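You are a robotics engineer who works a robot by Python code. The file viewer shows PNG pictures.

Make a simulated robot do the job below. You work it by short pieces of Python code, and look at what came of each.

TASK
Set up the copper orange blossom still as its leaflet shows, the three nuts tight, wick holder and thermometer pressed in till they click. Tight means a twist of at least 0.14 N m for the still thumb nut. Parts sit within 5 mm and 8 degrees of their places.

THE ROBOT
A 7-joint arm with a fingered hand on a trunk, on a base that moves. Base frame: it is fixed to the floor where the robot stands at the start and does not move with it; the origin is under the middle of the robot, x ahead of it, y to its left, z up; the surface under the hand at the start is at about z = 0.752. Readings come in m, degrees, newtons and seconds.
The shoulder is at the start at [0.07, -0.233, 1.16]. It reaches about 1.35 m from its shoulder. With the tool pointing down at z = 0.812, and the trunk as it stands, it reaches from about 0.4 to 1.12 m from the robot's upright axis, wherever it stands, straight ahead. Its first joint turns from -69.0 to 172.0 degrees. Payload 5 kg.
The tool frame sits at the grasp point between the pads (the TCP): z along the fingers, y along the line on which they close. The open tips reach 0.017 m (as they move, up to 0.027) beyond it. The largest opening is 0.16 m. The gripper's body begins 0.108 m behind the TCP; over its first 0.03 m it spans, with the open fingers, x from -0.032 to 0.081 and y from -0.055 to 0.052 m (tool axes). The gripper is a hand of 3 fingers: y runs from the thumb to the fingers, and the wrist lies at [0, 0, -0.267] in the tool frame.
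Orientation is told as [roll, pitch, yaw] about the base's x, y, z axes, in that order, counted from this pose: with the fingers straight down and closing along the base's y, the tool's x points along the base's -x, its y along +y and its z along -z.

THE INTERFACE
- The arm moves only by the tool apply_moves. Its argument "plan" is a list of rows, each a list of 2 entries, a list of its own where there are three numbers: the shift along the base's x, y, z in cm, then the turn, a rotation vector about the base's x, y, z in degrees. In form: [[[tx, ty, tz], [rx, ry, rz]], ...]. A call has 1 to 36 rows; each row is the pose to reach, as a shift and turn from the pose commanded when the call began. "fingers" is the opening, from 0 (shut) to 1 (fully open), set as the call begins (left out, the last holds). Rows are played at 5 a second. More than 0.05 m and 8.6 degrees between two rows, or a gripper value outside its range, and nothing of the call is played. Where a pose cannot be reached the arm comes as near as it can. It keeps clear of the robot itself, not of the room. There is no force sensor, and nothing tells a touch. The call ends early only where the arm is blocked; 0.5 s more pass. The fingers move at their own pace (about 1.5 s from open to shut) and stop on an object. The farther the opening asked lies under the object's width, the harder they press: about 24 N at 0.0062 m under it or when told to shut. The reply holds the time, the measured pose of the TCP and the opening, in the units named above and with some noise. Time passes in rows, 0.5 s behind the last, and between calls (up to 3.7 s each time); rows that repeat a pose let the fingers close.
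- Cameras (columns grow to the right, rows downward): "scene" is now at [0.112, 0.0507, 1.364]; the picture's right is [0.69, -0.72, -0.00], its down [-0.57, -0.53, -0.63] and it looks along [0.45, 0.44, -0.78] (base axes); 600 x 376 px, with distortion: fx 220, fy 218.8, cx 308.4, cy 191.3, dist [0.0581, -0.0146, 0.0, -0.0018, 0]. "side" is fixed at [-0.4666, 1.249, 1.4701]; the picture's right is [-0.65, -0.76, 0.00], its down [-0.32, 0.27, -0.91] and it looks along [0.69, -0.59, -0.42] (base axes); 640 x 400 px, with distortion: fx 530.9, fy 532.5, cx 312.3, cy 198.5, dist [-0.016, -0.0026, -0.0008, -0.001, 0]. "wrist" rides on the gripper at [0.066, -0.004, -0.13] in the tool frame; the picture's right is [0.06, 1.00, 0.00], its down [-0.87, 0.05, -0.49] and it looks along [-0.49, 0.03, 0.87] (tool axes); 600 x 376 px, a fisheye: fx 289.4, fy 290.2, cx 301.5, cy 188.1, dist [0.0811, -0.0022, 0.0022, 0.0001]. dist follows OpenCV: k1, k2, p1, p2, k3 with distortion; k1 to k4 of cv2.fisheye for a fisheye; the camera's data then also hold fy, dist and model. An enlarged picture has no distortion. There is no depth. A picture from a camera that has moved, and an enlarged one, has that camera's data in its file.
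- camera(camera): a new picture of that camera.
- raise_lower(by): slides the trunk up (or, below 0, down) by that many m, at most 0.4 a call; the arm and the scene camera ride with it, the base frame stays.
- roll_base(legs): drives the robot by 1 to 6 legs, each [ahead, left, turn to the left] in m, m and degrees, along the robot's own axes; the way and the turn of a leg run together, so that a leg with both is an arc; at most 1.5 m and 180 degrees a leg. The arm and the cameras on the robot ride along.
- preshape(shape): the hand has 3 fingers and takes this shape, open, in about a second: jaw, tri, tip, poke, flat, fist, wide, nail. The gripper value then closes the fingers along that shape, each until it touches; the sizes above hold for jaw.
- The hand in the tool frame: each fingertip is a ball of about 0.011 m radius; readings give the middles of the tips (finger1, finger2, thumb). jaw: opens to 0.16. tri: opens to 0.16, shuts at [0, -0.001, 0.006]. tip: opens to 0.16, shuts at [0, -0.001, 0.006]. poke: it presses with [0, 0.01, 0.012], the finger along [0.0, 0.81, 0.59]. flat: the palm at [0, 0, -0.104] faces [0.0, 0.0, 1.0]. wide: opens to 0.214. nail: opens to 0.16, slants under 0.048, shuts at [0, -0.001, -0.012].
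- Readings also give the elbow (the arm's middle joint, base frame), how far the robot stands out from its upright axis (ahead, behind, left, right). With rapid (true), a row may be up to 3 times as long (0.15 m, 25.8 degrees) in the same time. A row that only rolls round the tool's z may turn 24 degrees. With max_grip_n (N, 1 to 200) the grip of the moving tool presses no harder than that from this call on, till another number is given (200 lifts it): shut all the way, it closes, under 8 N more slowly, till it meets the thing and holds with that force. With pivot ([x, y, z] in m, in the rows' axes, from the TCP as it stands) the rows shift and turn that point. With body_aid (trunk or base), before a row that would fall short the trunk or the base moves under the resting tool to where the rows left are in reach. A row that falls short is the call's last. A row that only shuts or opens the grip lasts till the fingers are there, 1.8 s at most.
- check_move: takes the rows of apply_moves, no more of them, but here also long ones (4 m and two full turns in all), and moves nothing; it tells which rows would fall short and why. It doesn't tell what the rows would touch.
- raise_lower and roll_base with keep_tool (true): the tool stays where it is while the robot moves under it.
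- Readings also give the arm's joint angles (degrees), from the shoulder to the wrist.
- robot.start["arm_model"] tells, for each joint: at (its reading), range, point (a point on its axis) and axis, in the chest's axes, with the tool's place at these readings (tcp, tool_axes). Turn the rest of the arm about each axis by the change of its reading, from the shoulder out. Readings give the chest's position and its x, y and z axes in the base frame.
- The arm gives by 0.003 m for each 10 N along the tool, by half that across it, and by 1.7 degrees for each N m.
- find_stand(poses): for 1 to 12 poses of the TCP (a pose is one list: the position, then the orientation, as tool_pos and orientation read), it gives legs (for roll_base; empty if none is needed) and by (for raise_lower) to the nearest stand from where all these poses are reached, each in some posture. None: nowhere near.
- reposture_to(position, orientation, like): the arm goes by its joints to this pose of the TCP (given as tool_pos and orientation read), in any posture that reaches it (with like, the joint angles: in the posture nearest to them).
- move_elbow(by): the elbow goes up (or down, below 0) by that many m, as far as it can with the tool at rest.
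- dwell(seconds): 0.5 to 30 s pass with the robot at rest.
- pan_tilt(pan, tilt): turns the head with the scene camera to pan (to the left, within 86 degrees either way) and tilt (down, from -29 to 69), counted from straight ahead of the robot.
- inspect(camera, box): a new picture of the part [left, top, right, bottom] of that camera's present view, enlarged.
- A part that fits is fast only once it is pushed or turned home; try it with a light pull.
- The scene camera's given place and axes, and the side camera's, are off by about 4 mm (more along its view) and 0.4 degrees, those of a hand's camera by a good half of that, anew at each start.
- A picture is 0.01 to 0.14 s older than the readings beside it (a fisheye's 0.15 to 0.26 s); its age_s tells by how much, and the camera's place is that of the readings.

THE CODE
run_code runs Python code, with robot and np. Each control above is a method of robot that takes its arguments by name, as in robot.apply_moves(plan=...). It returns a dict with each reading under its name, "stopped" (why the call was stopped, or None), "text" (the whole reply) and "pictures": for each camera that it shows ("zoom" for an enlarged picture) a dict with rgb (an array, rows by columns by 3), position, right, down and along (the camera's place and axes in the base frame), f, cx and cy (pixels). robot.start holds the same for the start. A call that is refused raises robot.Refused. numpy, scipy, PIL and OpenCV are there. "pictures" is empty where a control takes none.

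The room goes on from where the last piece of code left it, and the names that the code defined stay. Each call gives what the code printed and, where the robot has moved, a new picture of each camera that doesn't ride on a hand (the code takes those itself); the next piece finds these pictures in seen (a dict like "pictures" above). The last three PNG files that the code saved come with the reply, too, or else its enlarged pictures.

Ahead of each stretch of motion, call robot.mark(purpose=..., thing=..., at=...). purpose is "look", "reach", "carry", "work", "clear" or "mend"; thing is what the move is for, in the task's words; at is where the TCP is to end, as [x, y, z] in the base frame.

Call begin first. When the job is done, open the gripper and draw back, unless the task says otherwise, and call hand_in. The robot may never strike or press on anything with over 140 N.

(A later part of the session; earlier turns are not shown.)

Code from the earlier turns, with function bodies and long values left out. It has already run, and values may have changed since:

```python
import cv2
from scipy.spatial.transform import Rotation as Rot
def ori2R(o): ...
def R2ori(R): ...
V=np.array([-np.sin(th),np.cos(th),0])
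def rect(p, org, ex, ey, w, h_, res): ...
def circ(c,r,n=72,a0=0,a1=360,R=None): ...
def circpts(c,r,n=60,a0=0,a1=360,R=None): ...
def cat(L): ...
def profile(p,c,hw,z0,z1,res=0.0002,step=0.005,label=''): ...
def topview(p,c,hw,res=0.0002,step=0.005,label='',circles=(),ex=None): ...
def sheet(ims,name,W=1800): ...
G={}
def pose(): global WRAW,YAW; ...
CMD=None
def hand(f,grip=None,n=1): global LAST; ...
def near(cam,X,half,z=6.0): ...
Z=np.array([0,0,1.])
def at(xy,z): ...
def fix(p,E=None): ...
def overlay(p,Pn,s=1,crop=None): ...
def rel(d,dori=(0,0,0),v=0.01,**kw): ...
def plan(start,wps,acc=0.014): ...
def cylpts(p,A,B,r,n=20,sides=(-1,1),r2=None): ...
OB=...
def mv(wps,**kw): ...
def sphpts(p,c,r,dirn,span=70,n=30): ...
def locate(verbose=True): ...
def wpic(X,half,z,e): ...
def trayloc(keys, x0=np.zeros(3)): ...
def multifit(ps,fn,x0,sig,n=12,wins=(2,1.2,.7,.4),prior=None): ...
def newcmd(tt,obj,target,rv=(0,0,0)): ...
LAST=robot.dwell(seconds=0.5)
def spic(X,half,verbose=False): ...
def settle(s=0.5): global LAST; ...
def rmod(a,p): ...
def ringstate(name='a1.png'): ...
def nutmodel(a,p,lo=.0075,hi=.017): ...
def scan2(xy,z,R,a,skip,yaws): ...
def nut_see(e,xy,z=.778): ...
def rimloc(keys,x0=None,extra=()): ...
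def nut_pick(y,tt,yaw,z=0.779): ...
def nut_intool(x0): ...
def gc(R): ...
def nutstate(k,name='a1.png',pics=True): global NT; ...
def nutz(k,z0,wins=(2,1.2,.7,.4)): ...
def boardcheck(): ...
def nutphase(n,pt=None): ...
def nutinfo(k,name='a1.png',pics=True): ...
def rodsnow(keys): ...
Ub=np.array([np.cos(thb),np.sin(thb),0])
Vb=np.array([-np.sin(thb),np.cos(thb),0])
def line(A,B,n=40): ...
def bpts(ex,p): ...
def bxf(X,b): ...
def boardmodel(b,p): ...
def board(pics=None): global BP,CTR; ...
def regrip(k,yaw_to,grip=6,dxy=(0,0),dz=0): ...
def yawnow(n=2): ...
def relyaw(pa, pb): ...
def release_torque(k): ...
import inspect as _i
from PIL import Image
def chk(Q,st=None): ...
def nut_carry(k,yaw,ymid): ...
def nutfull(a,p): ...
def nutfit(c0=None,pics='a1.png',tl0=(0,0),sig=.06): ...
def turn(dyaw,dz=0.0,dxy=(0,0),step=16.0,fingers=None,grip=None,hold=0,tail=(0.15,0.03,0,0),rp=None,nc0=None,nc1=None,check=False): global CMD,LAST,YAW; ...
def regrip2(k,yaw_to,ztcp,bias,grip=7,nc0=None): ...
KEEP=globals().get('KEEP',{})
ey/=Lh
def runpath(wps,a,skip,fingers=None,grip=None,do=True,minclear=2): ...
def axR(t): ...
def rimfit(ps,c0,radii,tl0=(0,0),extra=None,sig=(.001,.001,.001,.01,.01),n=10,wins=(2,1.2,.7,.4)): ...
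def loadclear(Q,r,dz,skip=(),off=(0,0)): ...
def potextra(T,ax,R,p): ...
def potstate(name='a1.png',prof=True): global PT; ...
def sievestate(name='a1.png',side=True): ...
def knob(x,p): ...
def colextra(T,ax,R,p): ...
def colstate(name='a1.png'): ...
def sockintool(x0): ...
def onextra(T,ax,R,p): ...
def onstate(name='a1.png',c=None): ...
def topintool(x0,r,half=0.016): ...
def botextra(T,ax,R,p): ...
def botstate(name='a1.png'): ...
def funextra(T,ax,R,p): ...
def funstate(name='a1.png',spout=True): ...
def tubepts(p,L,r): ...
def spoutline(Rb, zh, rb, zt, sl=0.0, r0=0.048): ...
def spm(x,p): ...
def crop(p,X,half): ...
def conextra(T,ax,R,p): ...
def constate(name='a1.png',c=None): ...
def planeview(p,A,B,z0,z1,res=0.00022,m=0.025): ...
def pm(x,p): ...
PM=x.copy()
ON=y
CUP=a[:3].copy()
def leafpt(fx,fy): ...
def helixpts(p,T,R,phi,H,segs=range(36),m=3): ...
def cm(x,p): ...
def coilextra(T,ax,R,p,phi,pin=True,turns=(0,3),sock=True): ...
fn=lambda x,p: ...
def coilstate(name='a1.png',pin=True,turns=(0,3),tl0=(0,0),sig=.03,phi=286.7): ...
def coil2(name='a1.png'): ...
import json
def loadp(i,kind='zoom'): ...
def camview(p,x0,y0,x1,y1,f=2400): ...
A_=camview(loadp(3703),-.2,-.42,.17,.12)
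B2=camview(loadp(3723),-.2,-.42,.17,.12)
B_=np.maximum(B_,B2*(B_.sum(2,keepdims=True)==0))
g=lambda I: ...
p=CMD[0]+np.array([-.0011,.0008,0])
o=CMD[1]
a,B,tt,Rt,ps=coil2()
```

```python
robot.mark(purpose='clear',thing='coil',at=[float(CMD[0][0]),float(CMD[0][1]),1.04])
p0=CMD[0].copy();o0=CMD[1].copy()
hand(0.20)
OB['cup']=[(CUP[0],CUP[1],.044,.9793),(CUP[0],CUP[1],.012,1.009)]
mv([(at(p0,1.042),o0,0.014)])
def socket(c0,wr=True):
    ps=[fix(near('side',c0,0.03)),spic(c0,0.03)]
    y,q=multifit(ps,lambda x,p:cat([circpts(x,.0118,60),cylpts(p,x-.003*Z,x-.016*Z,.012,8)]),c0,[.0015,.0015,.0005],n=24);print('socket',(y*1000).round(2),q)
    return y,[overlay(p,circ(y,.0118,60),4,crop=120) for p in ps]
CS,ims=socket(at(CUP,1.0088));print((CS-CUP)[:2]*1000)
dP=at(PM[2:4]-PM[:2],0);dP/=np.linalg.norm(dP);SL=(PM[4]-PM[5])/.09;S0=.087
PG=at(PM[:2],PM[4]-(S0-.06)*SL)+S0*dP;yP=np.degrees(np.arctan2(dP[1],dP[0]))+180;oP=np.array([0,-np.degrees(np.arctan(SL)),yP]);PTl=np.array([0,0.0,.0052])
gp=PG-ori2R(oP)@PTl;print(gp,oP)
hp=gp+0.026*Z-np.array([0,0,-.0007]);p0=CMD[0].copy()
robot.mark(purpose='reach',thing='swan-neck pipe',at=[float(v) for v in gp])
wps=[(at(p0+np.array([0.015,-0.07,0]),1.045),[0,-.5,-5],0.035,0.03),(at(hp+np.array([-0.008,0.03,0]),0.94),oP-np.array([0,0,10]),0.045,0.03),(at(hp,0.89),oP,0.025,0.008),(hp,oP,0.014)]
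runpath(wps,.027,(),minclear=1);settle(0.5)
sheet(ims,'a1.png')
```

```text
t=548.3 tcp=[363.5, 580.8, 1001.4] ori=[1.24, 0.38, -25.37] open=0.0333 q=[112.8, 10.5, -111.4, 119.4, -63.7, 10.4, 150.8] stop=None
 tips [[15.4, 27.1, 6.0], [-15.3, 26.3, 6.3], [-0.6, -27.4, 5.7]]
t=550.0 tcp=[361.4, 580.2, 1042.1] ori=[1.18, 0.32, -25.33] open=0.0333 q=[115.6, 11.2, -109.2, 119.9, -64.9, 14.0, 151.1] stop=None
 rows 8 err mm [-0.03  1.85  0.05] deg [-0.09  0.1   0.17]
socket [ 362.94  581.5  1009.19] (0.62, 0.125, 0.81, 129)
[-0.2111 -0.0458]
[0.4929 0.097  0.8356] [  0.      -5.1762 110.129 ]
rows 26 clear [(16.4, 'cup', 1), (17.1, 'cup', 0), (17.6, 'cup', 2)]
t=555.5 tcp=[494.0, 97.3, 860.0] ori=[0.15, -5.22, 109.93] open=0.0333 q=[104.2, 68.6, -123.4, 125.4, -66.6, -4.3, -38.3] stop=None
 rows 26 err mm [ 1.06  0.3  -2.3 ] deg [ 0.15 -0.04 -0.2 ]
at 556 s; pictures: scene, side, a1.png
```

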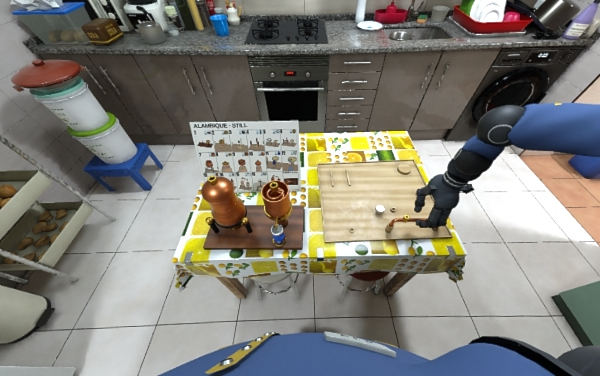

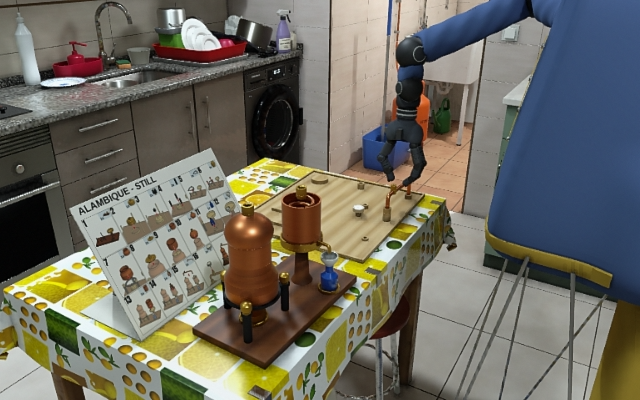

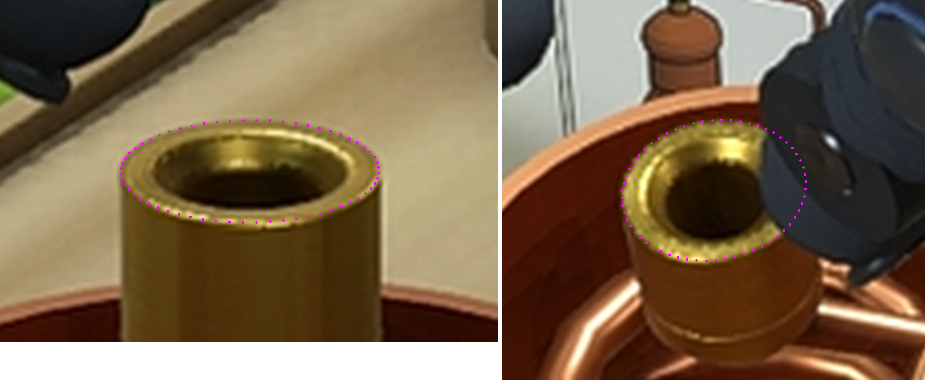

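```python
CS,ims=socket(CS);ON,ims2=socket(ON);print('span',np.linalg.norm((CS-ON)[:2])*1000,'dz',(ON-CS)[2]*1000,'heading',np.degrees(np.arctan2(*(CS-ON)[:2][::-1])))
e2,tt2,Rt2=trayloc([])
pw=wpic(PG,(0.03,0.09,0.03),2.5,e2)
def pmw(x,p):
    A=PM[:2];P_=lambda s:at(A,PM[4]-(s-.06)*SL)+s*dP-x
    return cat([cylpts(p,P_(.055),P_(.155),PM[6],40),circpts(G['tsock'][:3]-x,.0087,40),cylpts(p,at(PM[2:4],.782)-x,at(PM[2:4],.80)-x,PM[6],8)])
x,q=multifit([pw],pmw,np.zeros(3),[.0006]*3,n=12,prior=[.001]*3);print(x*1000,q)
print('tube in tool',Rt2.T@(PG-(tt2+x))*1000)
sheet([overlay(pw,pmw(x,pw)[0])],'a1.png')
```

```text
socket [ 363.06  581.45 1009.07] (0.71, 0.104, 0.85, 142)
socket [ 311.36  754.1  1037.19] (0.52, 0.186, 0.59, 140)
span 180.22536937691868 dz 28.120172957350363 heading -73.33052699148766
located [493.24  97.1  861.7 ] [  0.08  -5.15 109.94] (35, 24, 0.16) sd [0.13 0.06 0.17] bias [ 0.29  0.13 -0.59] vs read [-0.88 -0.17  1.72]
[-0.1273  1.1592 -1.2099] (0.78, 0.037, 0.86, 128)
tube in tool [ 3.3885  0.5569 29.899 ]
at 556 s; pictures: a1.png
```

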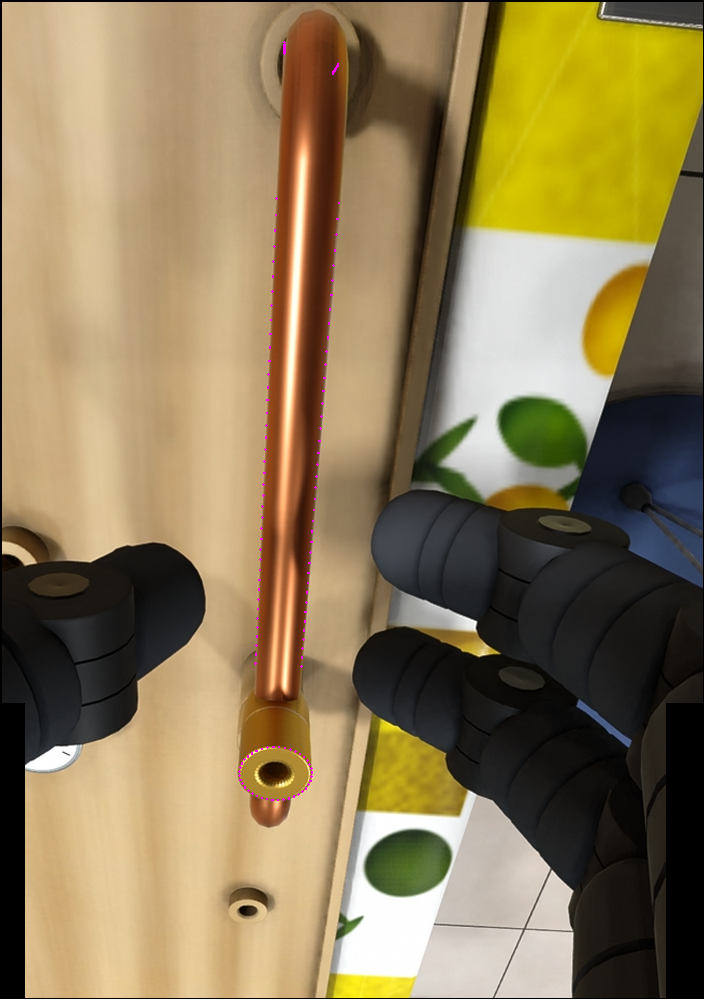

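```python
d=-0.0255*Z+Rt2@np.array([0,.0005,0]);o=CMD[1]+np.array([0,0,0.15])
p=CMD[0]+d;mv([(p+0.011*Z,o,0.008,0.003),(p,o,0.007)])
hand(0,grip=14)
# pipe model in its own frame: origin on the tube at s=S0, x toward the low end, z up
ZA,ZB=.7875,.7595
def pipeloc(s,z): return np.array([s-S0,0,z-PG[2]])
def pipemodel(x,p,R0):
    R=Rot.from_rotvec(x[3:6]*10).as_matrix()@R0;W=lambda s,z:x[:3]+R@pipeloc(s,z);zt=lambda s:PM[4]-(s-.06)*SL;r=PM[6];L=[]
    L.append(cylpts(p,W(.112,zt(.112)),W(.156,zt(.156)),r,20));L.append(circpts(W(.0399,.8575),.0087,40,R=R))
    if p.get('cam')!='wrist':
        L+=[cylpts(p,W(0,LEG[0]),W(0,.820),r,20),cylpts(p,W(.1801,LEG[1]),W(.1801,.806),r,26),cylpts(p,W(.0399,.845),W(.0399,.855),.0089,6)]
    else: L.append(cylpts(p,W(.054,zt(.054)),W(.07,zt(.07)),r,8))
    return cat(L)
def pipestate(P0,R0,name='a1.png',loc=locate,sig=.001):
    e,tt,Rt=loc();ps=[wpic(P0,(0.03,0.09,0.03),2.5,e),fix(near('side',P0-.025*Z,(.06,.115,.06))),spic(P0-.025*Z,(.06,.115,.06))];ps[0]['cam']='wrist'
    fn=lambda x,p:pipemodel(x,p,R0)
    x,q=multifit(ps,fn,np.r_[P0,0,0,0],[sig]*3+[sig*2]*3,n=16);R=Rot.from_rotvec(x[3:6]*10).as_matrix()@R0
    print('pipe',(x[:3]*1000).round(2),q,'heading',np.degrees(np.arctan2(R[1,0],R[0,0])).round(2),'z axis along/across',np.degrees([R[:,2]@(-Vb),R[:,2]@Ub]).round(2),'in tool',(Rt.T@(x[:3]-tt)*1000).round(2))
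    A=x[:3]+R@pipeloc(0,ZA);B=x[:3]+R@pipeloc(.1801,ZB);print('tip A',((A-ON)*1000).round(2),'tip B',((B-CS)*1000).round(2))
    sheet([overlay(p,fn(x,p)[0],s,crop=70) for p,s in zip(ps,(.8,2,2))],name,W=2400);return x[:3],R,A,B,tt,Rt,ps
LEG=(.806,.782);R0=np.c_[dP,np.cross(Z,dP),Z]
P1,R1,A,B,tt,Rt,ps=pipestate(PG,R0,loc=lambda:trayloc([]),sig=.0005)
```

```text
t=557.7 tcp=[493.4, 96.5, 836.6] ori=[0.28, -5.28, 110.33] open=0.0333 q=[101.5, 68.1, -123.7, 124.2, -64.6, -6.0, -39.8] stop=None
 rows 8 err mm [ 0.94 -0.32 -0.21] deg [ 0.28 -0.1   0.05]
t=559.4 tcp=[493.4, 96.5, 836.6] ori=[0.28, -5.28, 110.34] open=0.0088 q=[101.5, 68.1, -123.7, 124.2, -64.6, -6.0, -39.8] stop=None
 tips [[15.5, 14.0, 5.9], [-14.5, 13.4, 6.4], [0.0, -16.1, 3.7]]
located [492.25  96.37 837.4 ] [175.13   1.59 220.46] (25, 16, 0.26) sd [0.12 0.08 0.26] bias [-0.23 -0.43  0.61] vs read [-1.14 -0.1   0.82]
pipe [493.22  97.96 830.48] (0.49, 0.112, 0.74, 345) heading -69.62 z axis along/across [0.06 0.9 ] in tool [-0.53 -1.49  6.99]
tip A [ 150.91 -574.74 -249.44] tip B [ 161.49 -571.02 -249.67]
at 559 s; pictures: scene, side, a1.png
```

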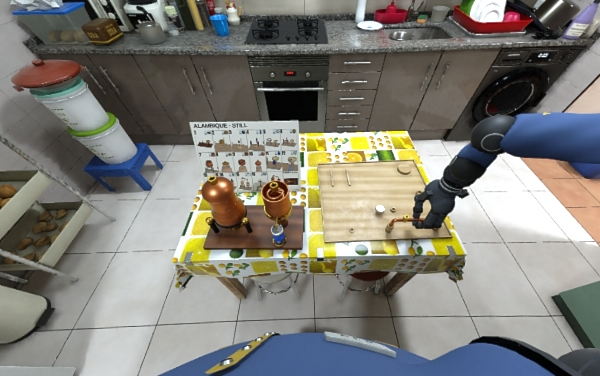

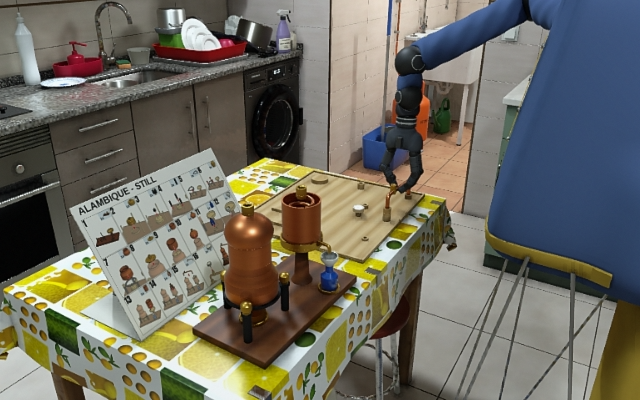

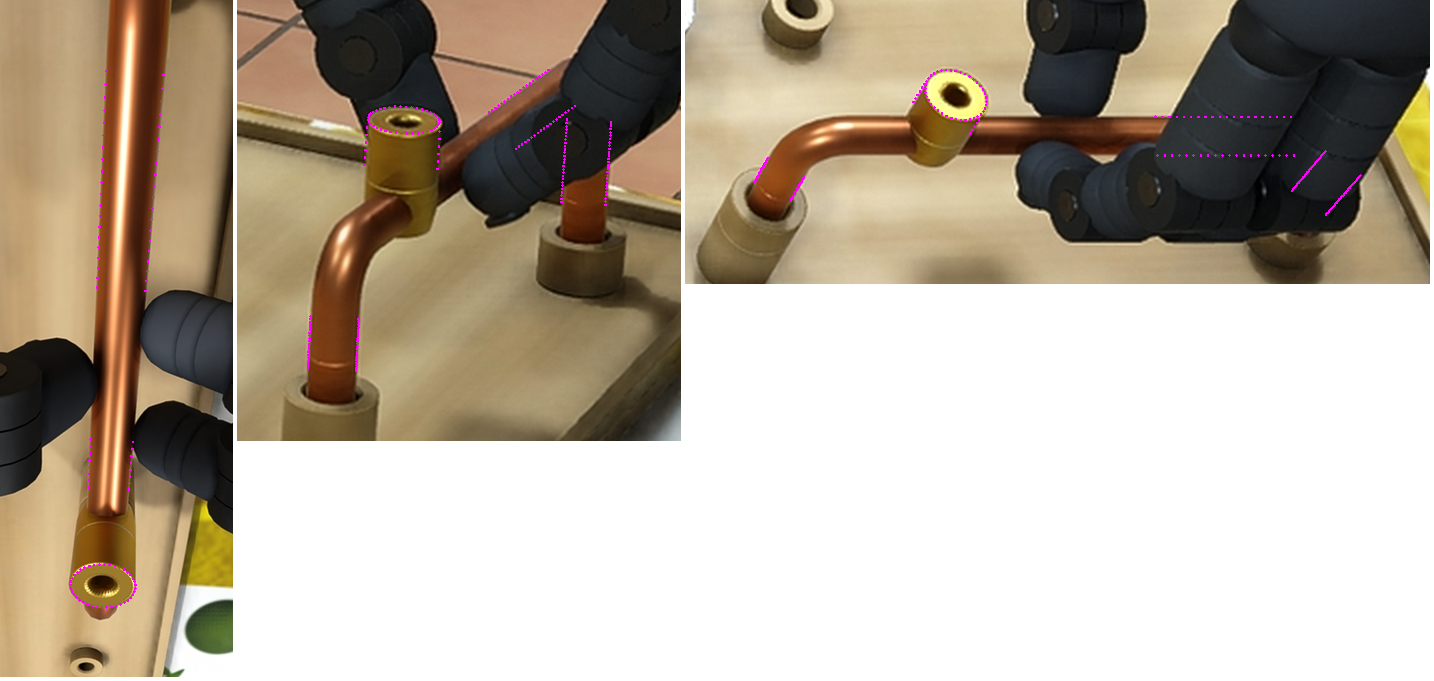

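```python
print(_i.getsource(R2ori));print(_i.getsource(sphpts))
print(Rt.round(3),R2ori(Rt),CMD)
for i in range(3): e,tt,Rt=trayloc([])
t,o=pose();print(t*1000,o)
tips=np.array([[.015,.0137,.006],[-.015,.0137,.006],[0,-.016,.0046]])
W=tt+tips@Rt.T;psd=fix(near('side',tt,0.04));pc=spic(tt,0.04)
ims=[]
for p in (psd,pc):
    P=np.vstack([sphpts(p,w,r)[0] for w,r in zip(W,(.01035,.01035,.012))]);ims.append(overlay(p,P,6,crop=120))
sheet(ims,'a1.png',W=2400)
```

```text
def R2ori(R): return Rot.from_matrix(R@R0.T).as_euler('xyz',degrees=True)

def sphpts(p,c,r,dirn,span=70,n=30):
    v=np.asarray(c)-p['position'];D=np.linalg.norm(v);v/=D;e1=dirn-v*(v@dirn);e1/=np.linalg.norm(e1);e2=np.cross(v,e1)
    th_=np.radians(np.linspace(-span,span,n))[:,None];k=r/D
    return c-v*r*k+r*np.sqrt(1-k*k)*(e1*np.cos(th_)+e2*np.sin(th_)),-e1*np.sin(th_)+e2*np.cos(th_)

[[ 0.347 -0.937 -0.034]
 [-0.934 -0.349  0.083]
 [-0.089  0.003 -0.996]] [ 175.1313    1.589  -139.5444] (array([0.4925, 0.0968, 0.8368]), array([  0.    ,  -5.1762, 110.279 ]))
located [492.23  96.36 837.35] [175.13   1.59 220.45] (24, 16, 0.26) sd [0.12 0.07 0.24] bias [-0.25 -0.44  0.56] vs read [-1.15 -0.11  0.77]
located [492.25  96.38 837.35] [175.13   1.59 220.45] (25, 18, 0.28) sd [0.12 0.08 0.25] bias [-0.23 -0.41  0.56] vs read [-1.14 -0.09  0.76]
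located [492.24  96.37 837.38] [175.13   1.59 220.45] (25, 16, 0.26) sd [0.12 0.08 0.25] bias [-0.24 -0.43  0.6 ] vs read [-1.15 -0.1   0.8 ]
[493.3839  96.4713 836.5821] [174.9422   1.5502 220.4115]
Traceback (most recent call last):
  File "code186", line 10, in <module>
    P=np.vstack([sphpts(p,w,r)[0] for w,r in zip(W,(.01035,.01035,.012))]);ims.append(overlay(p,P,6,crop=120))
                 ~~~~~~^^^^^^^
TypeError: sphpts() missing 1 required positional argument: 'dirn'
at 559 s; pictures: 3826_zoom.png, 3829_zoom.png, 3831_zoom.png
```

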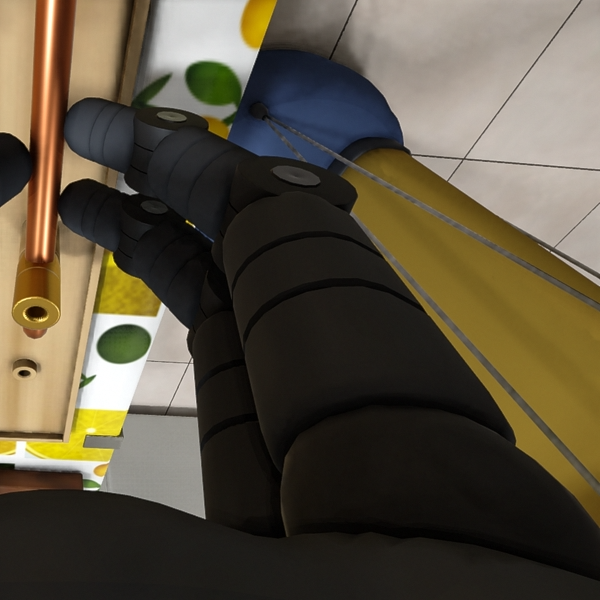

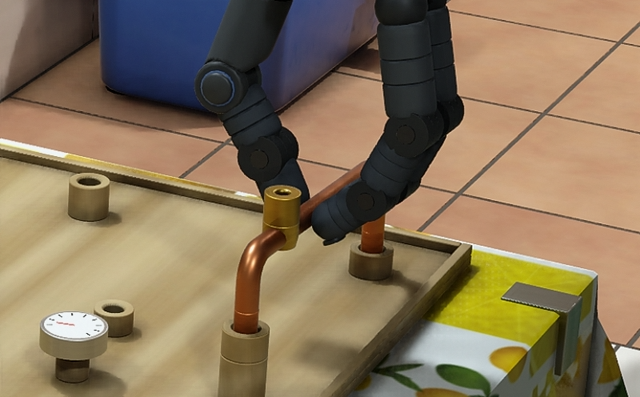

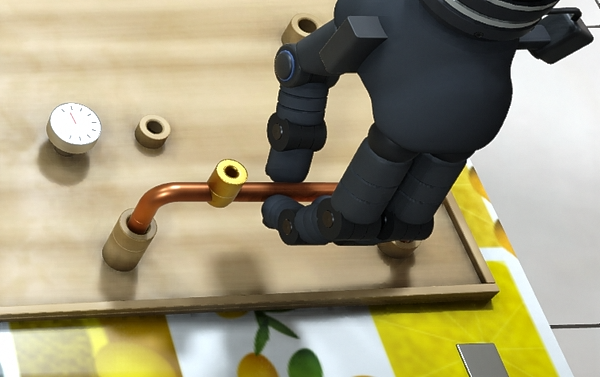

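```python
RP0=R0.copy();R0=np.diag([-1.,1.,-1.]);YAW=CMD[1][2]
t,o=pose();print(t*1000,o,LAST['orientation'])
import types,dis
def gl(code):
    s={i.argval for i in dis.get_instructions(code) if i.opname=='LOAD_GLOBAL'}
    for c_ in code.co_consts:
        if isinstance(c_,types.CodeType): s|=gl(c_)
    return s
seen_=set();todo=['mv','hand','locate','trayloc','wpic','spic','near','fix','multifit','clear','plan','pose','newcmd','profile','topview','intool','board','chk','runpath','overlay','sheet','turn','rimloc'];vars_={}
while todo:
    n_=todo.pop()
    if n_ in seen_: continue
    seen_.add(n_)
    for m in gl(globals()[n_].__code__):
        v=globals().get(m)
        if isinstance(v,types.FunctionType): todo.append(m)
        elif m in globals() and not isinstance(v,types.ModuleType): vars_.setdefault(m,[]).append(n_)
for m,u in vars_.items(): print(m,u[:3],type(globals()[m]).__name__,str(np.round(globals()[m],4)).replace('\n','')[:70] if isinstance(globals()[m],(np.ndarray,float)) else '')
e,tt,Rt=trayloc([])
tips=np.array([[.015,.0137,.006],[-.015,.0137,.006],[0,-.016,.0046]])
TW=tt+tips@Rt.T;psd=fix(near('side',tt,0.04));pc=spic(tt,0.04)
ims=[overlay(p_,np.vstack([sphpts(p_,w_,r_,np.array([.3,.2,-1.]),180,48)[0] for w_,r_ in zip(TW,(.01035,.01035,.012))]),7,crop=120) for p_ in (psd,pc)]
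sheet(ims,'a1.png',W=2400)
```

```text
[493.3839  96.4713 836.5821] [  0.2836  -5.2818 110.3379] [0.3, -5.2, 110.3]
G ['rimloc', 'board', 'trayloc'] dict 
CMD ['rimloc', 'turn', 'chk'] tuple 
BT_ ['rimloc'] ndarray [-0.0001 -0.0007 -0.0007]
Rot ['ori2R', 'fix', 'R2ori'] type 
R0 ['ori2R', 'R2ori'] ndarray [[-1.  0.  0.] [ 0.  1.  0.] [ 0.  0. -1.]]
ERR ['fix'] dict 
YAW ['pose'] float64 110.3379
robot ['pose', 'near', 'mosaic'] Robot 
WRAW ['pose', 'go', 'hand'] dict 
MR ['toolof'] ndarray [[ 0.0605  0.9982  0.0008] [-0.8695  0.0531 -0.4911] [-0.4903  0.0291 
MP ['toolof'] ndarray [ 0.0652 -0.0044 -0.13  ]
LOG ['turn', 'go', 'hand'] list 
LAST ['turn', 'show', 'go'] dict 
NC ['turn'] ndarray [0.     0.0038 0.    ]
OB ['clear'] dict 
MLOG ['addmount'] list 
TAIL ['plan_tail'] tuple 
CTR0 ['board', 'bxf', 'bpts'] ndarray [0.3094 0.7527]
ROD0 ['board'] dict 
DISH0 ['board', 'boardmodel'] ndarray [0.3625 0.581  0.8912 0.0489 0.0464]
BP ['board'] ndarray [ 0.0019  0.001  -0.0085]
RS0 ['board', 'boardmodel'] ndarray [0.291  0.5587 0.7811 0.0247 0.022 ]
ROD ['board'] dict 
Vb ['board', 'bpts'] ndarray [-0.2957  0.9553  0.    ]
DONE ['boardmodel'] list 
BEX ['boardmodel'] dict 
Z ['bxf'] ndarray [0. 0. 1.]
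Ub ['bpts'] ndarray [0.9553 0.2957 0.    ]
V ['topview'] ndarray [-0.3007  0.9537  0.    ]
CI ['trayloc'] dict 
ANCH ['trayloc', 'match2', 'resect2'] list 
F ['match2'] dict 
located [492.25  96.39 837.35] [  0.18  -5.12 110.38] (25, 18, 0.28) sd [0.12 0.08 0.25] bias [-0.23 -0.41  0.56] vs read [-1.14 -0.08  0.77]
at 559 s; pictures: a1.png
```

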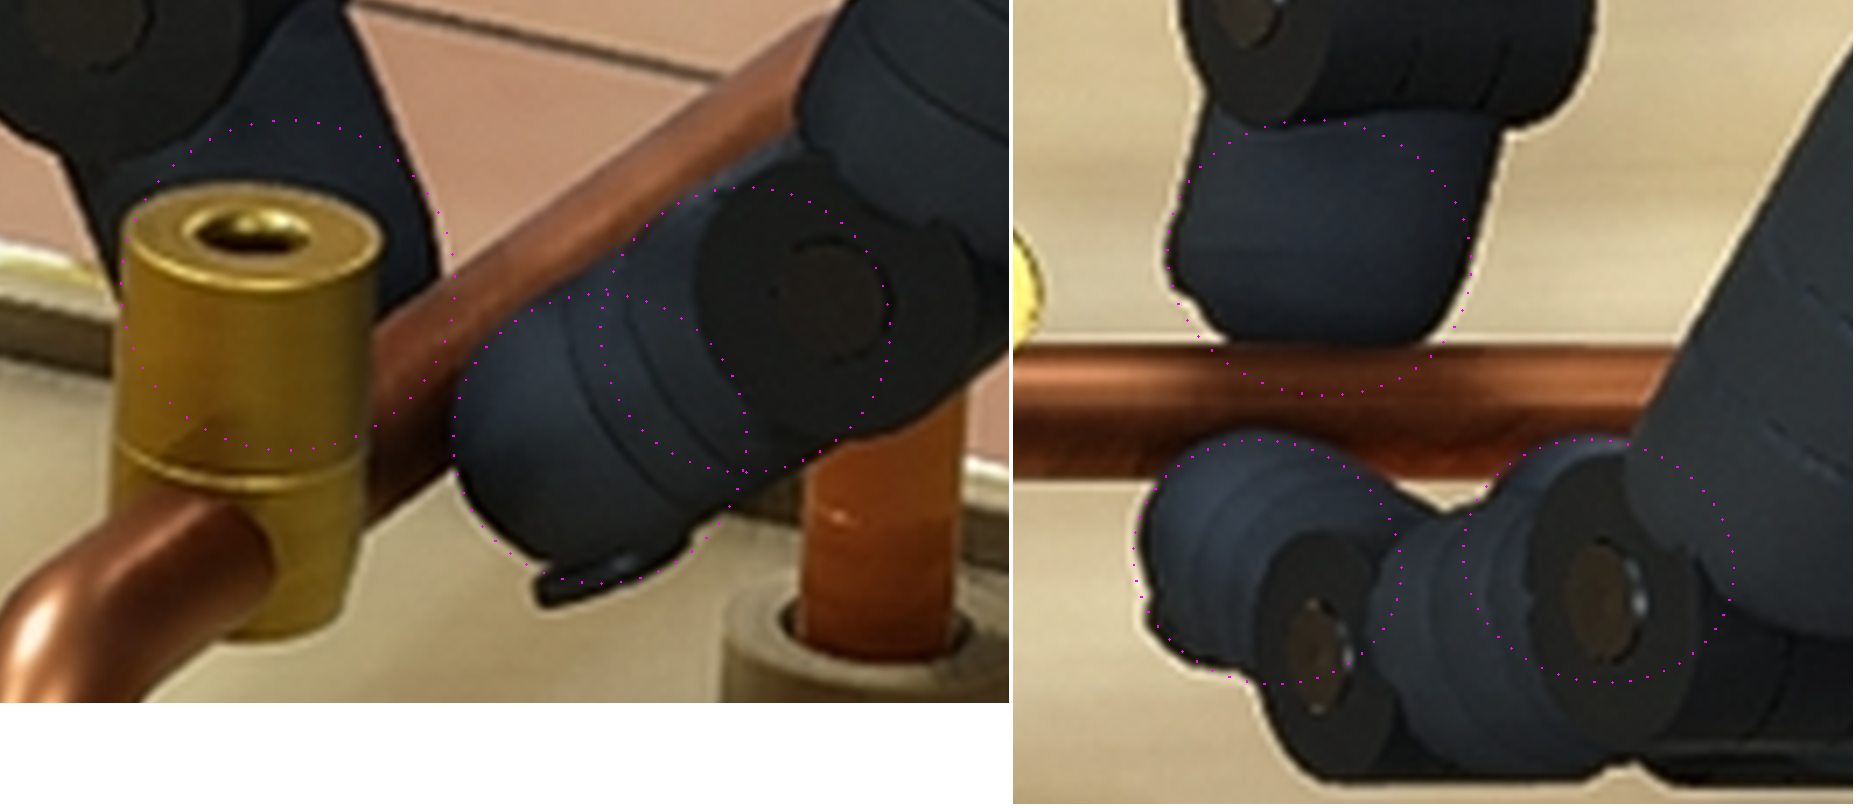

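```python
robot.mark(purpose='reach',thing='swan-neck pipe',at=[float(v) for v in CMD[0]-0.003*Z])
rel((0.0003,0.0002,-0.003),v=0.002,grip=3)
hand(0,grip=14)
P1,R1,A,B,tt,Rt,ps=pipestate(PG,RP0,loc=lambda:trayloc([]),sig=.0005)
```

```text
t=561.0 tcp=[494.8, 97.0, 834.0] ori=[0.19, -5.18, 110.43] open=0.0092 q=[101.3, 67.9, -123.7, 124.1, -64.4, -6.1, -39.9] stop=None
 rows 6 err mm [ 2.07 -0.01  0.25] deg [ 0.19 -0.    0.15]
t=561.7 tcp=[494.5, 97.8, 833.8] ori=[0.26, -5.22, 110.44] open=0.0085 q=[101.2, 67.9, -123.7, 124.1, -64.3, -6.1, -39.9] stop=None
 tips [[14.7, 13.9, 6.2], [-14.4, 13.1, 6.3], [0.1, -16.2, 4.9]]
located [492.82  97.73 835.75] [  0.21  -5.06 110.47] (20, 12, 0.23) sd [0.2  0.1  0.35] bias [0.04 0.73 1.96] vs read [-1.64 -0.07  1.96]
pipe [493.18  98.01 830.67] (0.47, 0.097, 0.74, 322) heading -69.95 z axis along/across [-0.06  0.59] in tool [ 0.32 -0.46  5.07]
tip A [ 151.58 -574.55 -249.47] tip B [ 161.37 -571.2  -249.24]
at 562 s; pictures: scene, side, a1.png
```

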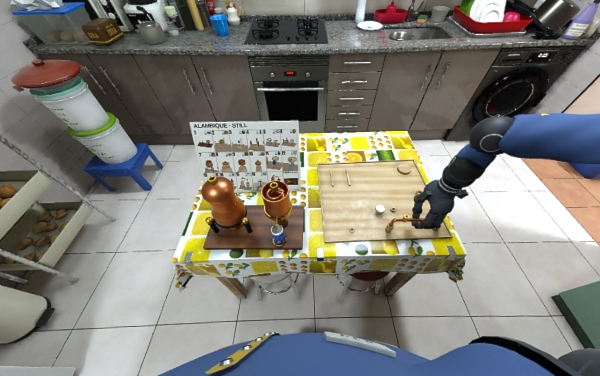

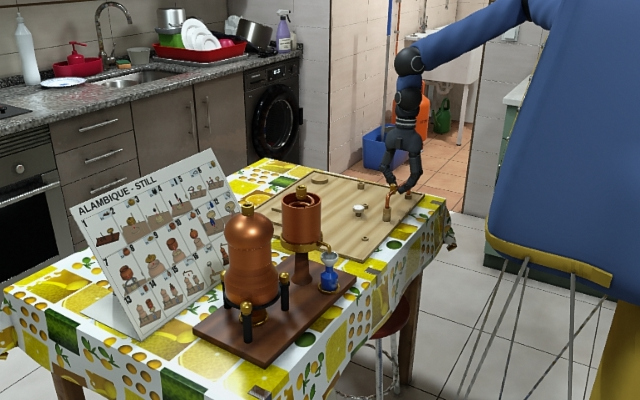

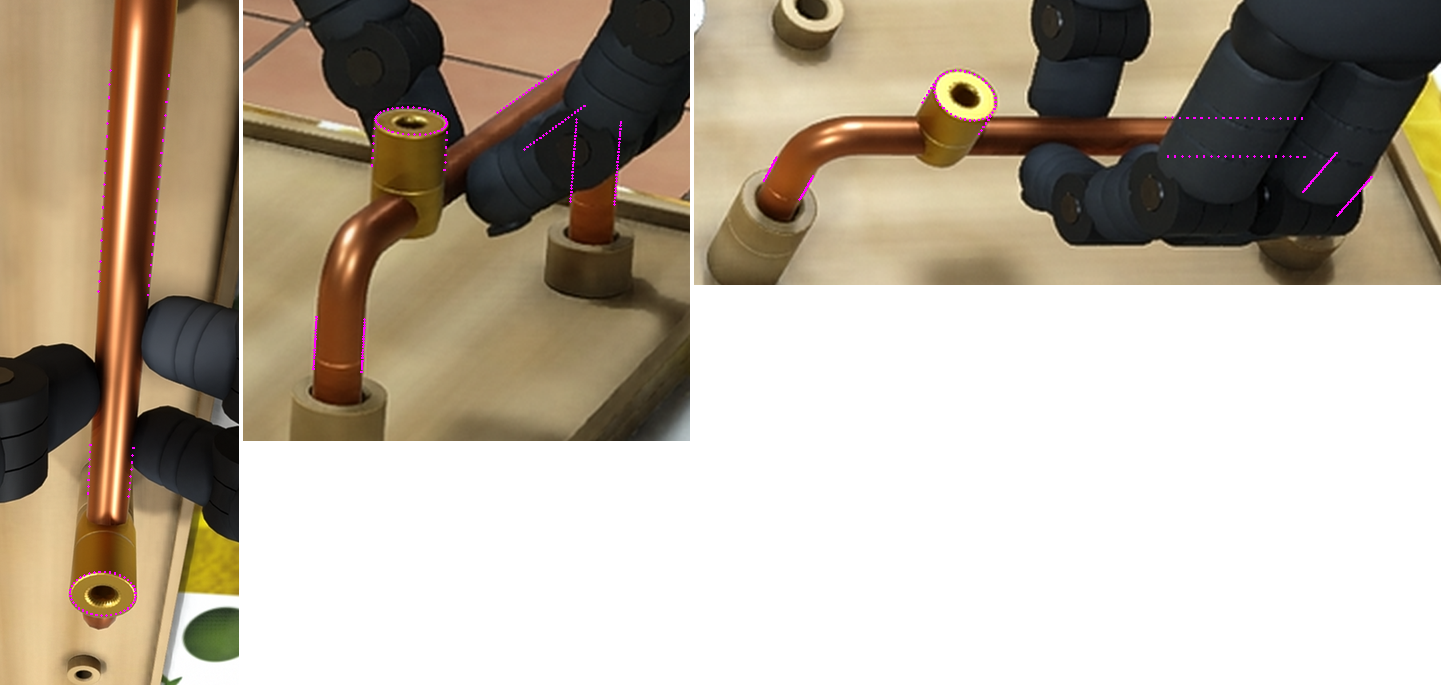

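```python
PIT=Rt.T@(P1-tt);PIR=Rt.T@R1
for k_ in ('pipe',): OB.pop(k_,None)
dS=at((CS-ON)[:2],0);dS/=np.linalg.norm(dS);RW=np.c_[dS,np.cross(Z,dS),Z]
def pipegoal(h): return (ON+CS)/2+h*Z-RW@((pipeloc(0,ZA)+pipeloc(.1801,ZB))/2)
p0=CMD[0].copy();o0=CMD[1].copy();o1=o0+np.array([0,0,np.degrees(np.arctan2(dS[1],dS[0]))+69.9])
tp=pipegoal(0.008)-ori2R(o1)@PIT-np.array([0,-.0008,-.0005]);print(tp,o1)
robot.mark(purpose='carry',thing='swan-neck pipe',at=[float(tp[0]),float(tp[1]),float(tp[2]-0.025)])
dd=(tp-p0)[:2];dd/=np.linalg.norm(dd)
wps=[(at(p0,0.875),o0,0.009,0.012),(at(p0[:2]+0.04*dd,0.99),o0,0.03,0.05),(at(p0[:2]+0.28*dd,1.125),(o0+o1)/2,0.04,0.07),(at(tp,1.125),o1,0.036,0.018),(tp,o1,0.010)]
Q=plan(CMD,wps,0.009);print(len(Q),loadclear(Q,.006,.049,off=-.087*dS[:2]),loadclear(Q,.006,.077,off=.093*dS[:2]));chk(Q)
mv(wps,acc=0.009);settle(0.6)
LEG=(ZA+.004,ZB+.004)
e,tt,Rt=locate()
P1,R1,A,B,tt,Rt,ps=pipestate(tt+Rt@PIT,Rt@PIR,sig=.0012)
sheet([profile(ps[1],ON,0.022,1.02,1.10,res=0.00012),profile(ps[2],ON,0.022,1.015,1.10,res=0.00012),profile(ps[1],CS,0.022,0.99,1.07,res=0.00012),profile(ps[2],CS,0.022,0.985,1.07,res=0.00012)],'a2.png',W=2000)
```

```text
[0.3359 0.6712 1.0936] [  0.      -5.1762 106.8485]
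32 [(0.0, 'rests', 0), (7.6, 'still', 29), (57.9, 'thermo', 0), (67.0, 'cup', 19), (184.8, 'dish', 17)] [(0.0, 'rests', 0), (7.6, 'cup', 29), (125.4, 'dish', 29), (126.6, 'still', 28), (160.8, 'bottle', 29)]
32 every row is in reach
t=568.9 tcp=[338.1, 671.8, 1091.7] ori=[0.22, -5.11, 106.51] open=0.0073 q=[115.5, 5.9, -102.8, 112.5, -65.8, 17.9, 20.1] stop=None
 rows 32 err mm [ 2.16  0.58 -1.96] deg [ 0.22  0.06 -0.34]
located [ 335.53  670.3  1093.3 ] [  0.29  -5.18 106.62] (124, 111, 0.07) sd [0.08 0.09 0.06] bias [-0.4  -0.93 -0.31] vs read [-2.55 -1.51  1.55]
located [ 335.53  670.31 1093.3 ] [  0.29  -5.18 106.62] (123, 111, 0.07) sd [0.08 0.09 0.07] bias [-0.41 -0.92 -0.31] vs read [-2.56 -1.49  1.55]
pipe [ 336.44  671.18 1088.81] (0.57, 0.112, 0.8, 371) heading -75.84 z axis along/across [-0.23 -0.34] in tool [-0.16 -1.14  4.52]
tip A [4.09 1.34 8.39] tip B [-3.35 -0.69  9.18]
at 570 s; pictures: scene, side, a2.png
```

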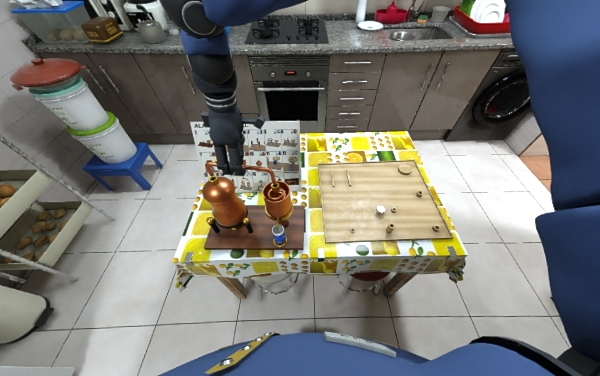

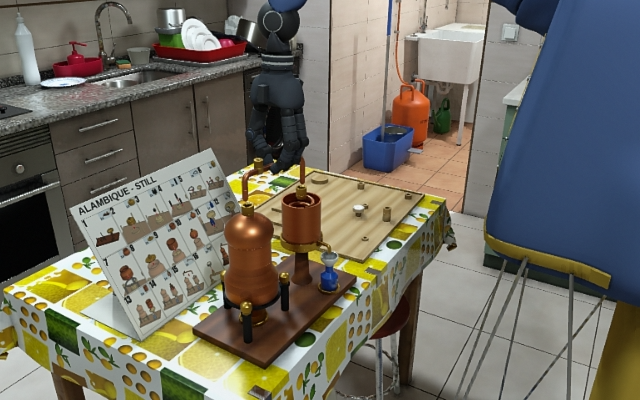

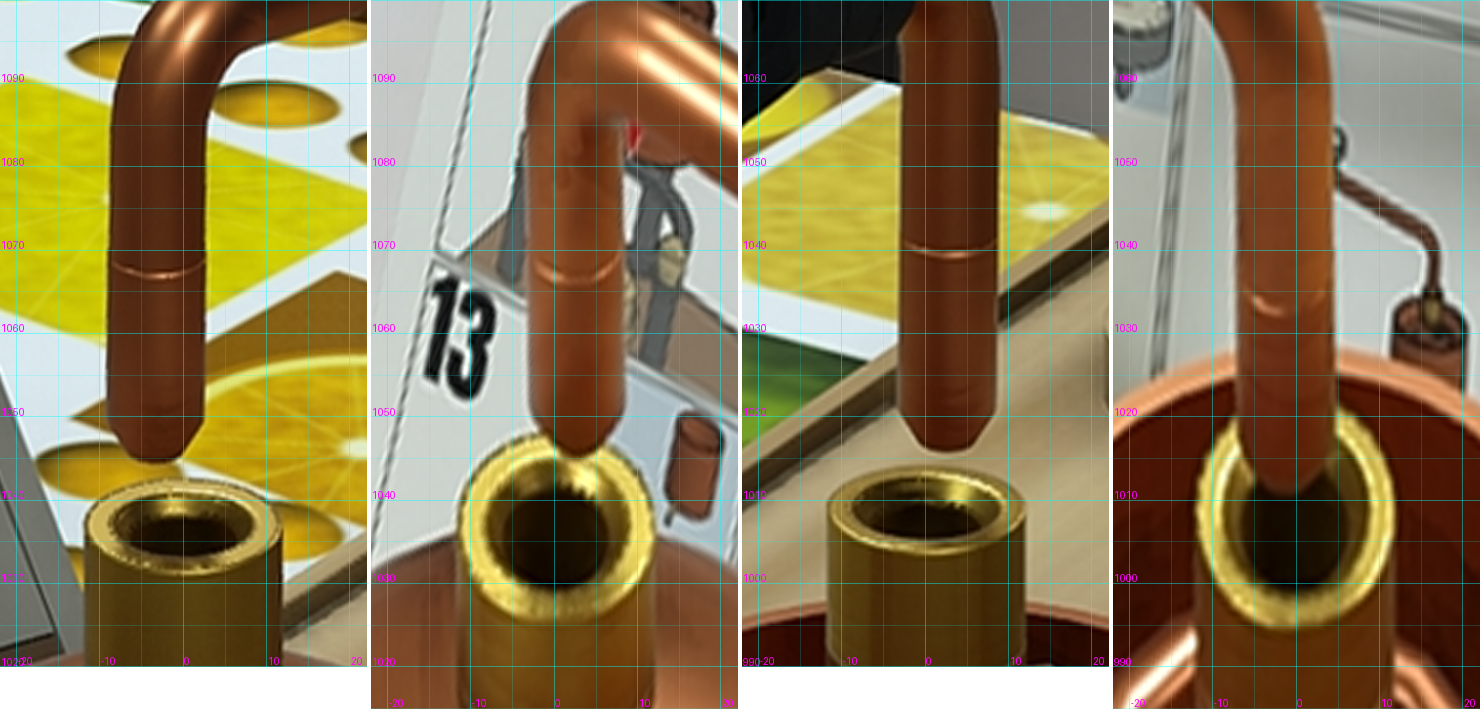

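```python
print(LAST['fingertips'])
PIT=Rt.T@(P1-tt);PIR=Rt.T@R1
rv=Rot.from_matrix(RW@R1.T).as_rotvec();print(np.degrees(rv))
p,o=newcmd(tt,P1,pipegoal(0.003),rv)
mv([(p,o,0.003,0.0005),(p-0.009*Z,o,0.003)])
LEG=(ZA+.012,ZB+.012)
e,tt,Rt=locate()
P1,R1,A,B,tt,Rt,ps=pipestate(tt+Rt@PIT,Rt@PIR,sig=.0008,name='a3.png')
def pipeprof(ps,name='a2.png'): sheet([profile(ps[1],ON,0.022,1.015,1.09,res=0.00013),profile(ps[2],ON,0.022,1.01,1.09,res=0.00013),profile(ps[1],CS,0.022,0.985,1.06,res=0.00013),profile(ps[2],CS,0.022,0.98,1.06,res=0.00013)],name,W=2000)
pipeprof(ps)
```

```text
[[0.0147, 0.0139, 0.0062], [-0.0147, 0.0115, 0.0051], [0.0001, -0.0162, 0.0049]]
[0.1119 0.4001 2.5074]
t=572.0 tcp=[338.8, 670.1, 1078.0] ori=[0.49, -5.31, 109.03] open=0.0075 q=[114.4, 5.9, -103.6, 112.5, -65.2, 17.0, 17.4] stop=None
 rows 12 err mm [ 2.93 -0.63 -0.8 ] deg [ 0.14  0.1  -0.29]
located [ 335.97  669.81 1078.39] [  0.55  -5.36 109.08] (118, 105, 0.07) sd [0.08 0.09 0.07] bias [ 0.07 -0.89 -0.46] vs read [-2.86 -0.26  0.34]
located [ 335.99  669.79 1078.37] [  0.55  -5.37 109.08] (117, 103, 0.07) sd [0.08 0.09 0.07] bias [ 0.08 -0.92 -0.48] vs read [-2.85 -0.29  0.32]
pipe [ 337.13  670.49 1074.01] (0.61, 0.095, 0.8, 382) heading -73.51 z axis along/across [0.33 0.6 ] in tool [ 0.12 -1.35  4.35]
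tip A [ 0.57 -0.09 -5.6 ] tip B [-0.33 -0.06 -6.49]
at 572 s; pictures: scene, side, a2.png
```

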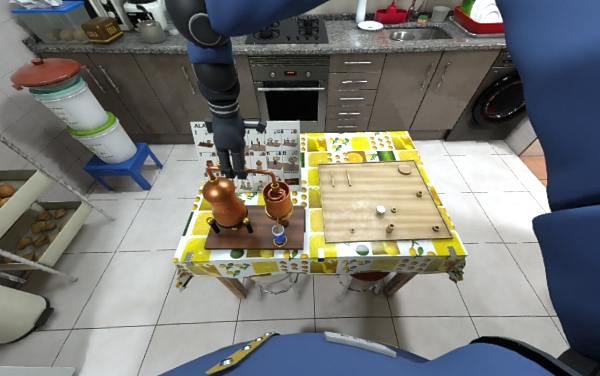

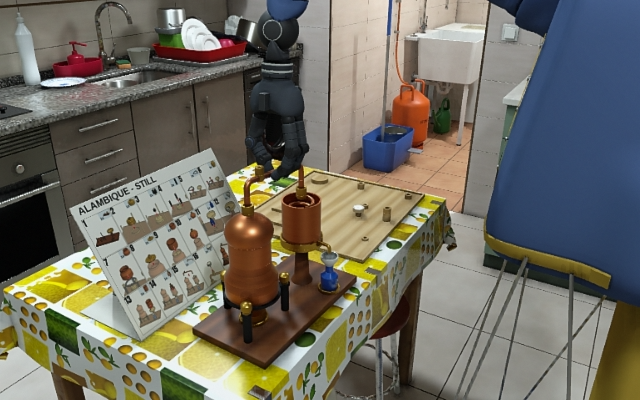

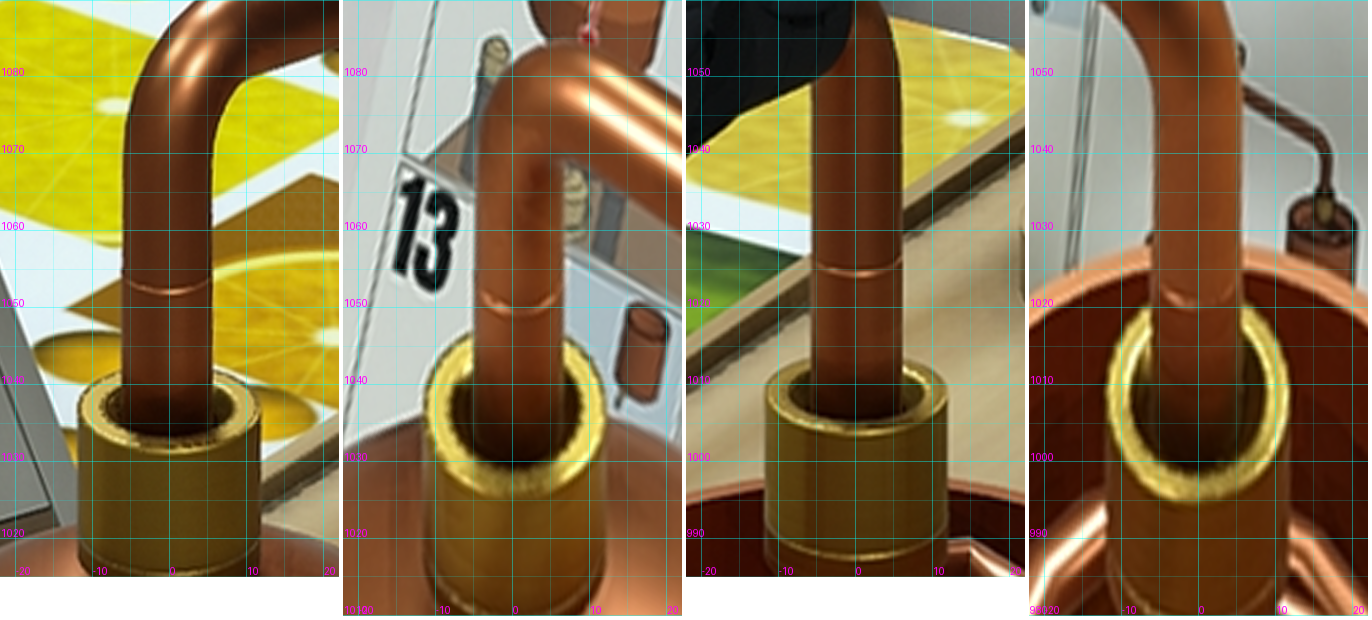

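```python
PIT=Rt.T@(P1-tt);PIR=Rt.T@R1
p=CMD[0].copy();o=CMD[1]
mv([(p-0.009*Z,o,0.004,0.001),(p-0.0135*Z,o,0.0025)])
LEG=(ZA+.024,ZB+.024)
e,tt,Rt=locate()
P1,R1,A,B,tt,Rt,ps=pipestate(tt+Rt@PIT,Rt@PIR,sig=.0008,name='a3.png');pipeprof(ps)
```

```text
t=573.9 tcp=[338.0, 671.7, 1066.6] ori=[0.48, -5.46, 108.96] open=0.0084 q=[113.6, 5.7, -104.0, 112.5, -65.0, 16.0, 17.4] stop=None
 rows 9 err mm [2.14 1.03 1.3 ] deg [ 0.13 -0.06 -0.36]
located [ 335.62  670.25 1068.24] [  0.41  -5.44 109.07] (113, 102, 0.07) sd [0.08 0.1  0.07] bias [-0.28 -0.46  2.9 ] vs read [-2.42 -1.49  1.59]
located [ 335.62  670.25 1068.24] [  0.41  -5.44 109.07] (114, 103, 0.07) sd [0.08 0.1  0.07] bias [-0.28 -0.46  2.9 ] vs read [-2.42 -1.49  1.59]
pipe [ 336.93  670.95 1064.67] (0.61, 0.086, 0.79, 385) heading -73.46 z axis along/across [0.2  0.65] in tool [ 0.1  -1.49  3.57]
tip A [  0.3    0.25 -15.13] tip B [ -0.46   0.26 -15.62]
at 574 s; pictures: scene, side, a2.png
```

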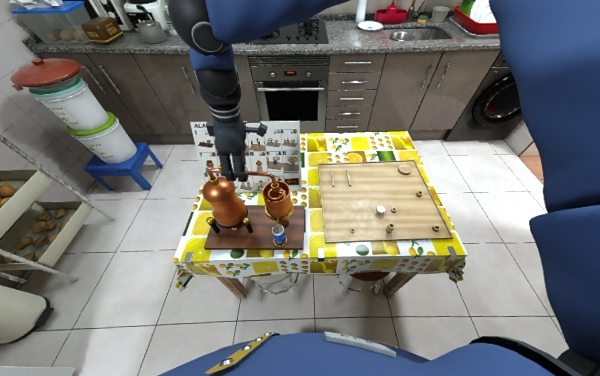

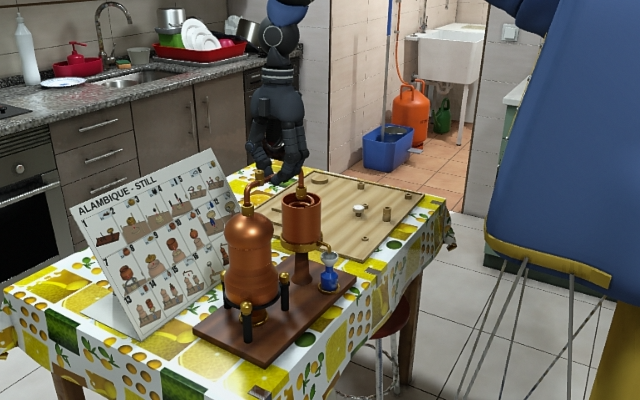

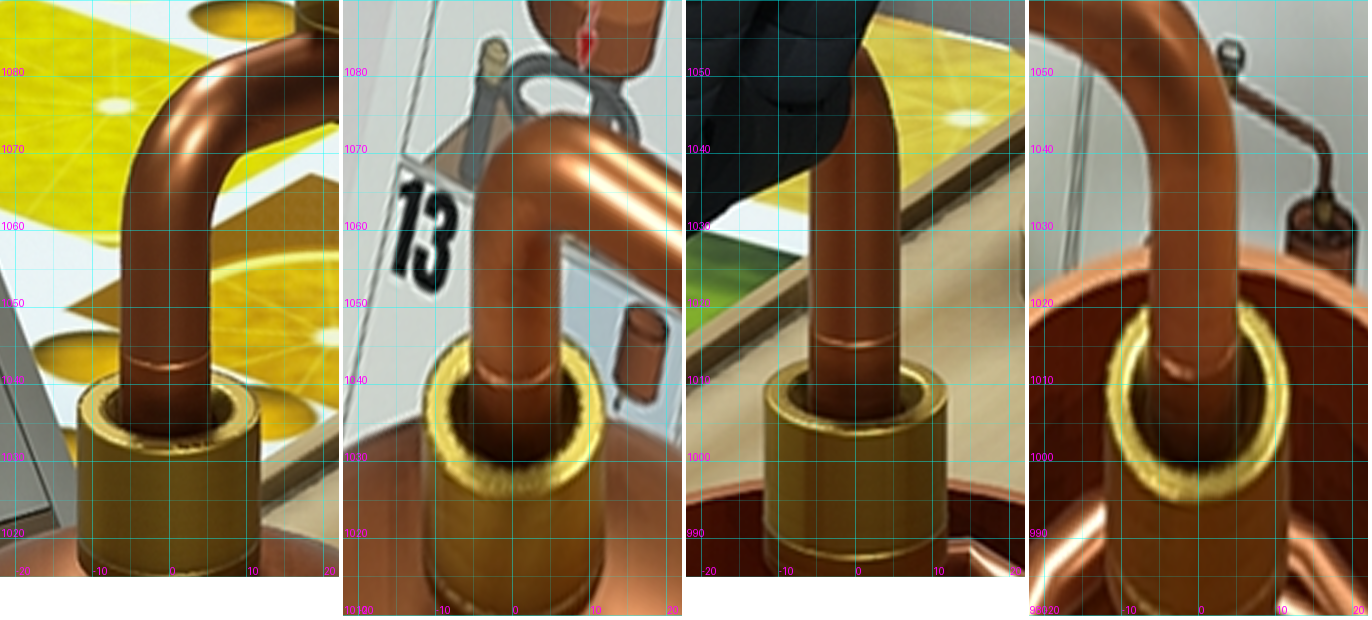

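```python
e,tt,Rt=locate();ims=[]
for (x0,y0,x1,y1) in [(1640,1110,1800,1230),(1200,950,1320,1060),(1100,1110,1220,1230),(1380,1000,1480,1100)]:
    cc=leafpt((x0+x1)/2,(y0+y1)/2)
    for p_ in (wpic(cc,0.02,6,e),fix(near('side',cc,0.02))):
        ims.append(Image.fromarray(rect(p_,leafpt(x0,y0),-V,ey,int((x1-x0)*4),int((y1-y0)*4),0.00022/4)))
TH=G['thermo'];ims.append(topview(KEEP['n2']['thermo'],TH[:3],0.022,res=0.0001,ex=-Vb,step=0))
ims.append(profile(fix(near('side',at(TH,.775),0.03)),TH[:3],0.025,.748,.80,res=0.00011))
sheet(ims,'a1.png',W=2300)
```

```text
located [ 335.62  670.25 1068.23] [  0.41  -5.44 109.07] (113, 101, 0.07) sd [0.08 0.1  0.07] bias [-0.28 -0.46  2.89] vs read [-2.43 -1.49  1.58]
at 574 s; pictures: none, as the robot has not moved
```

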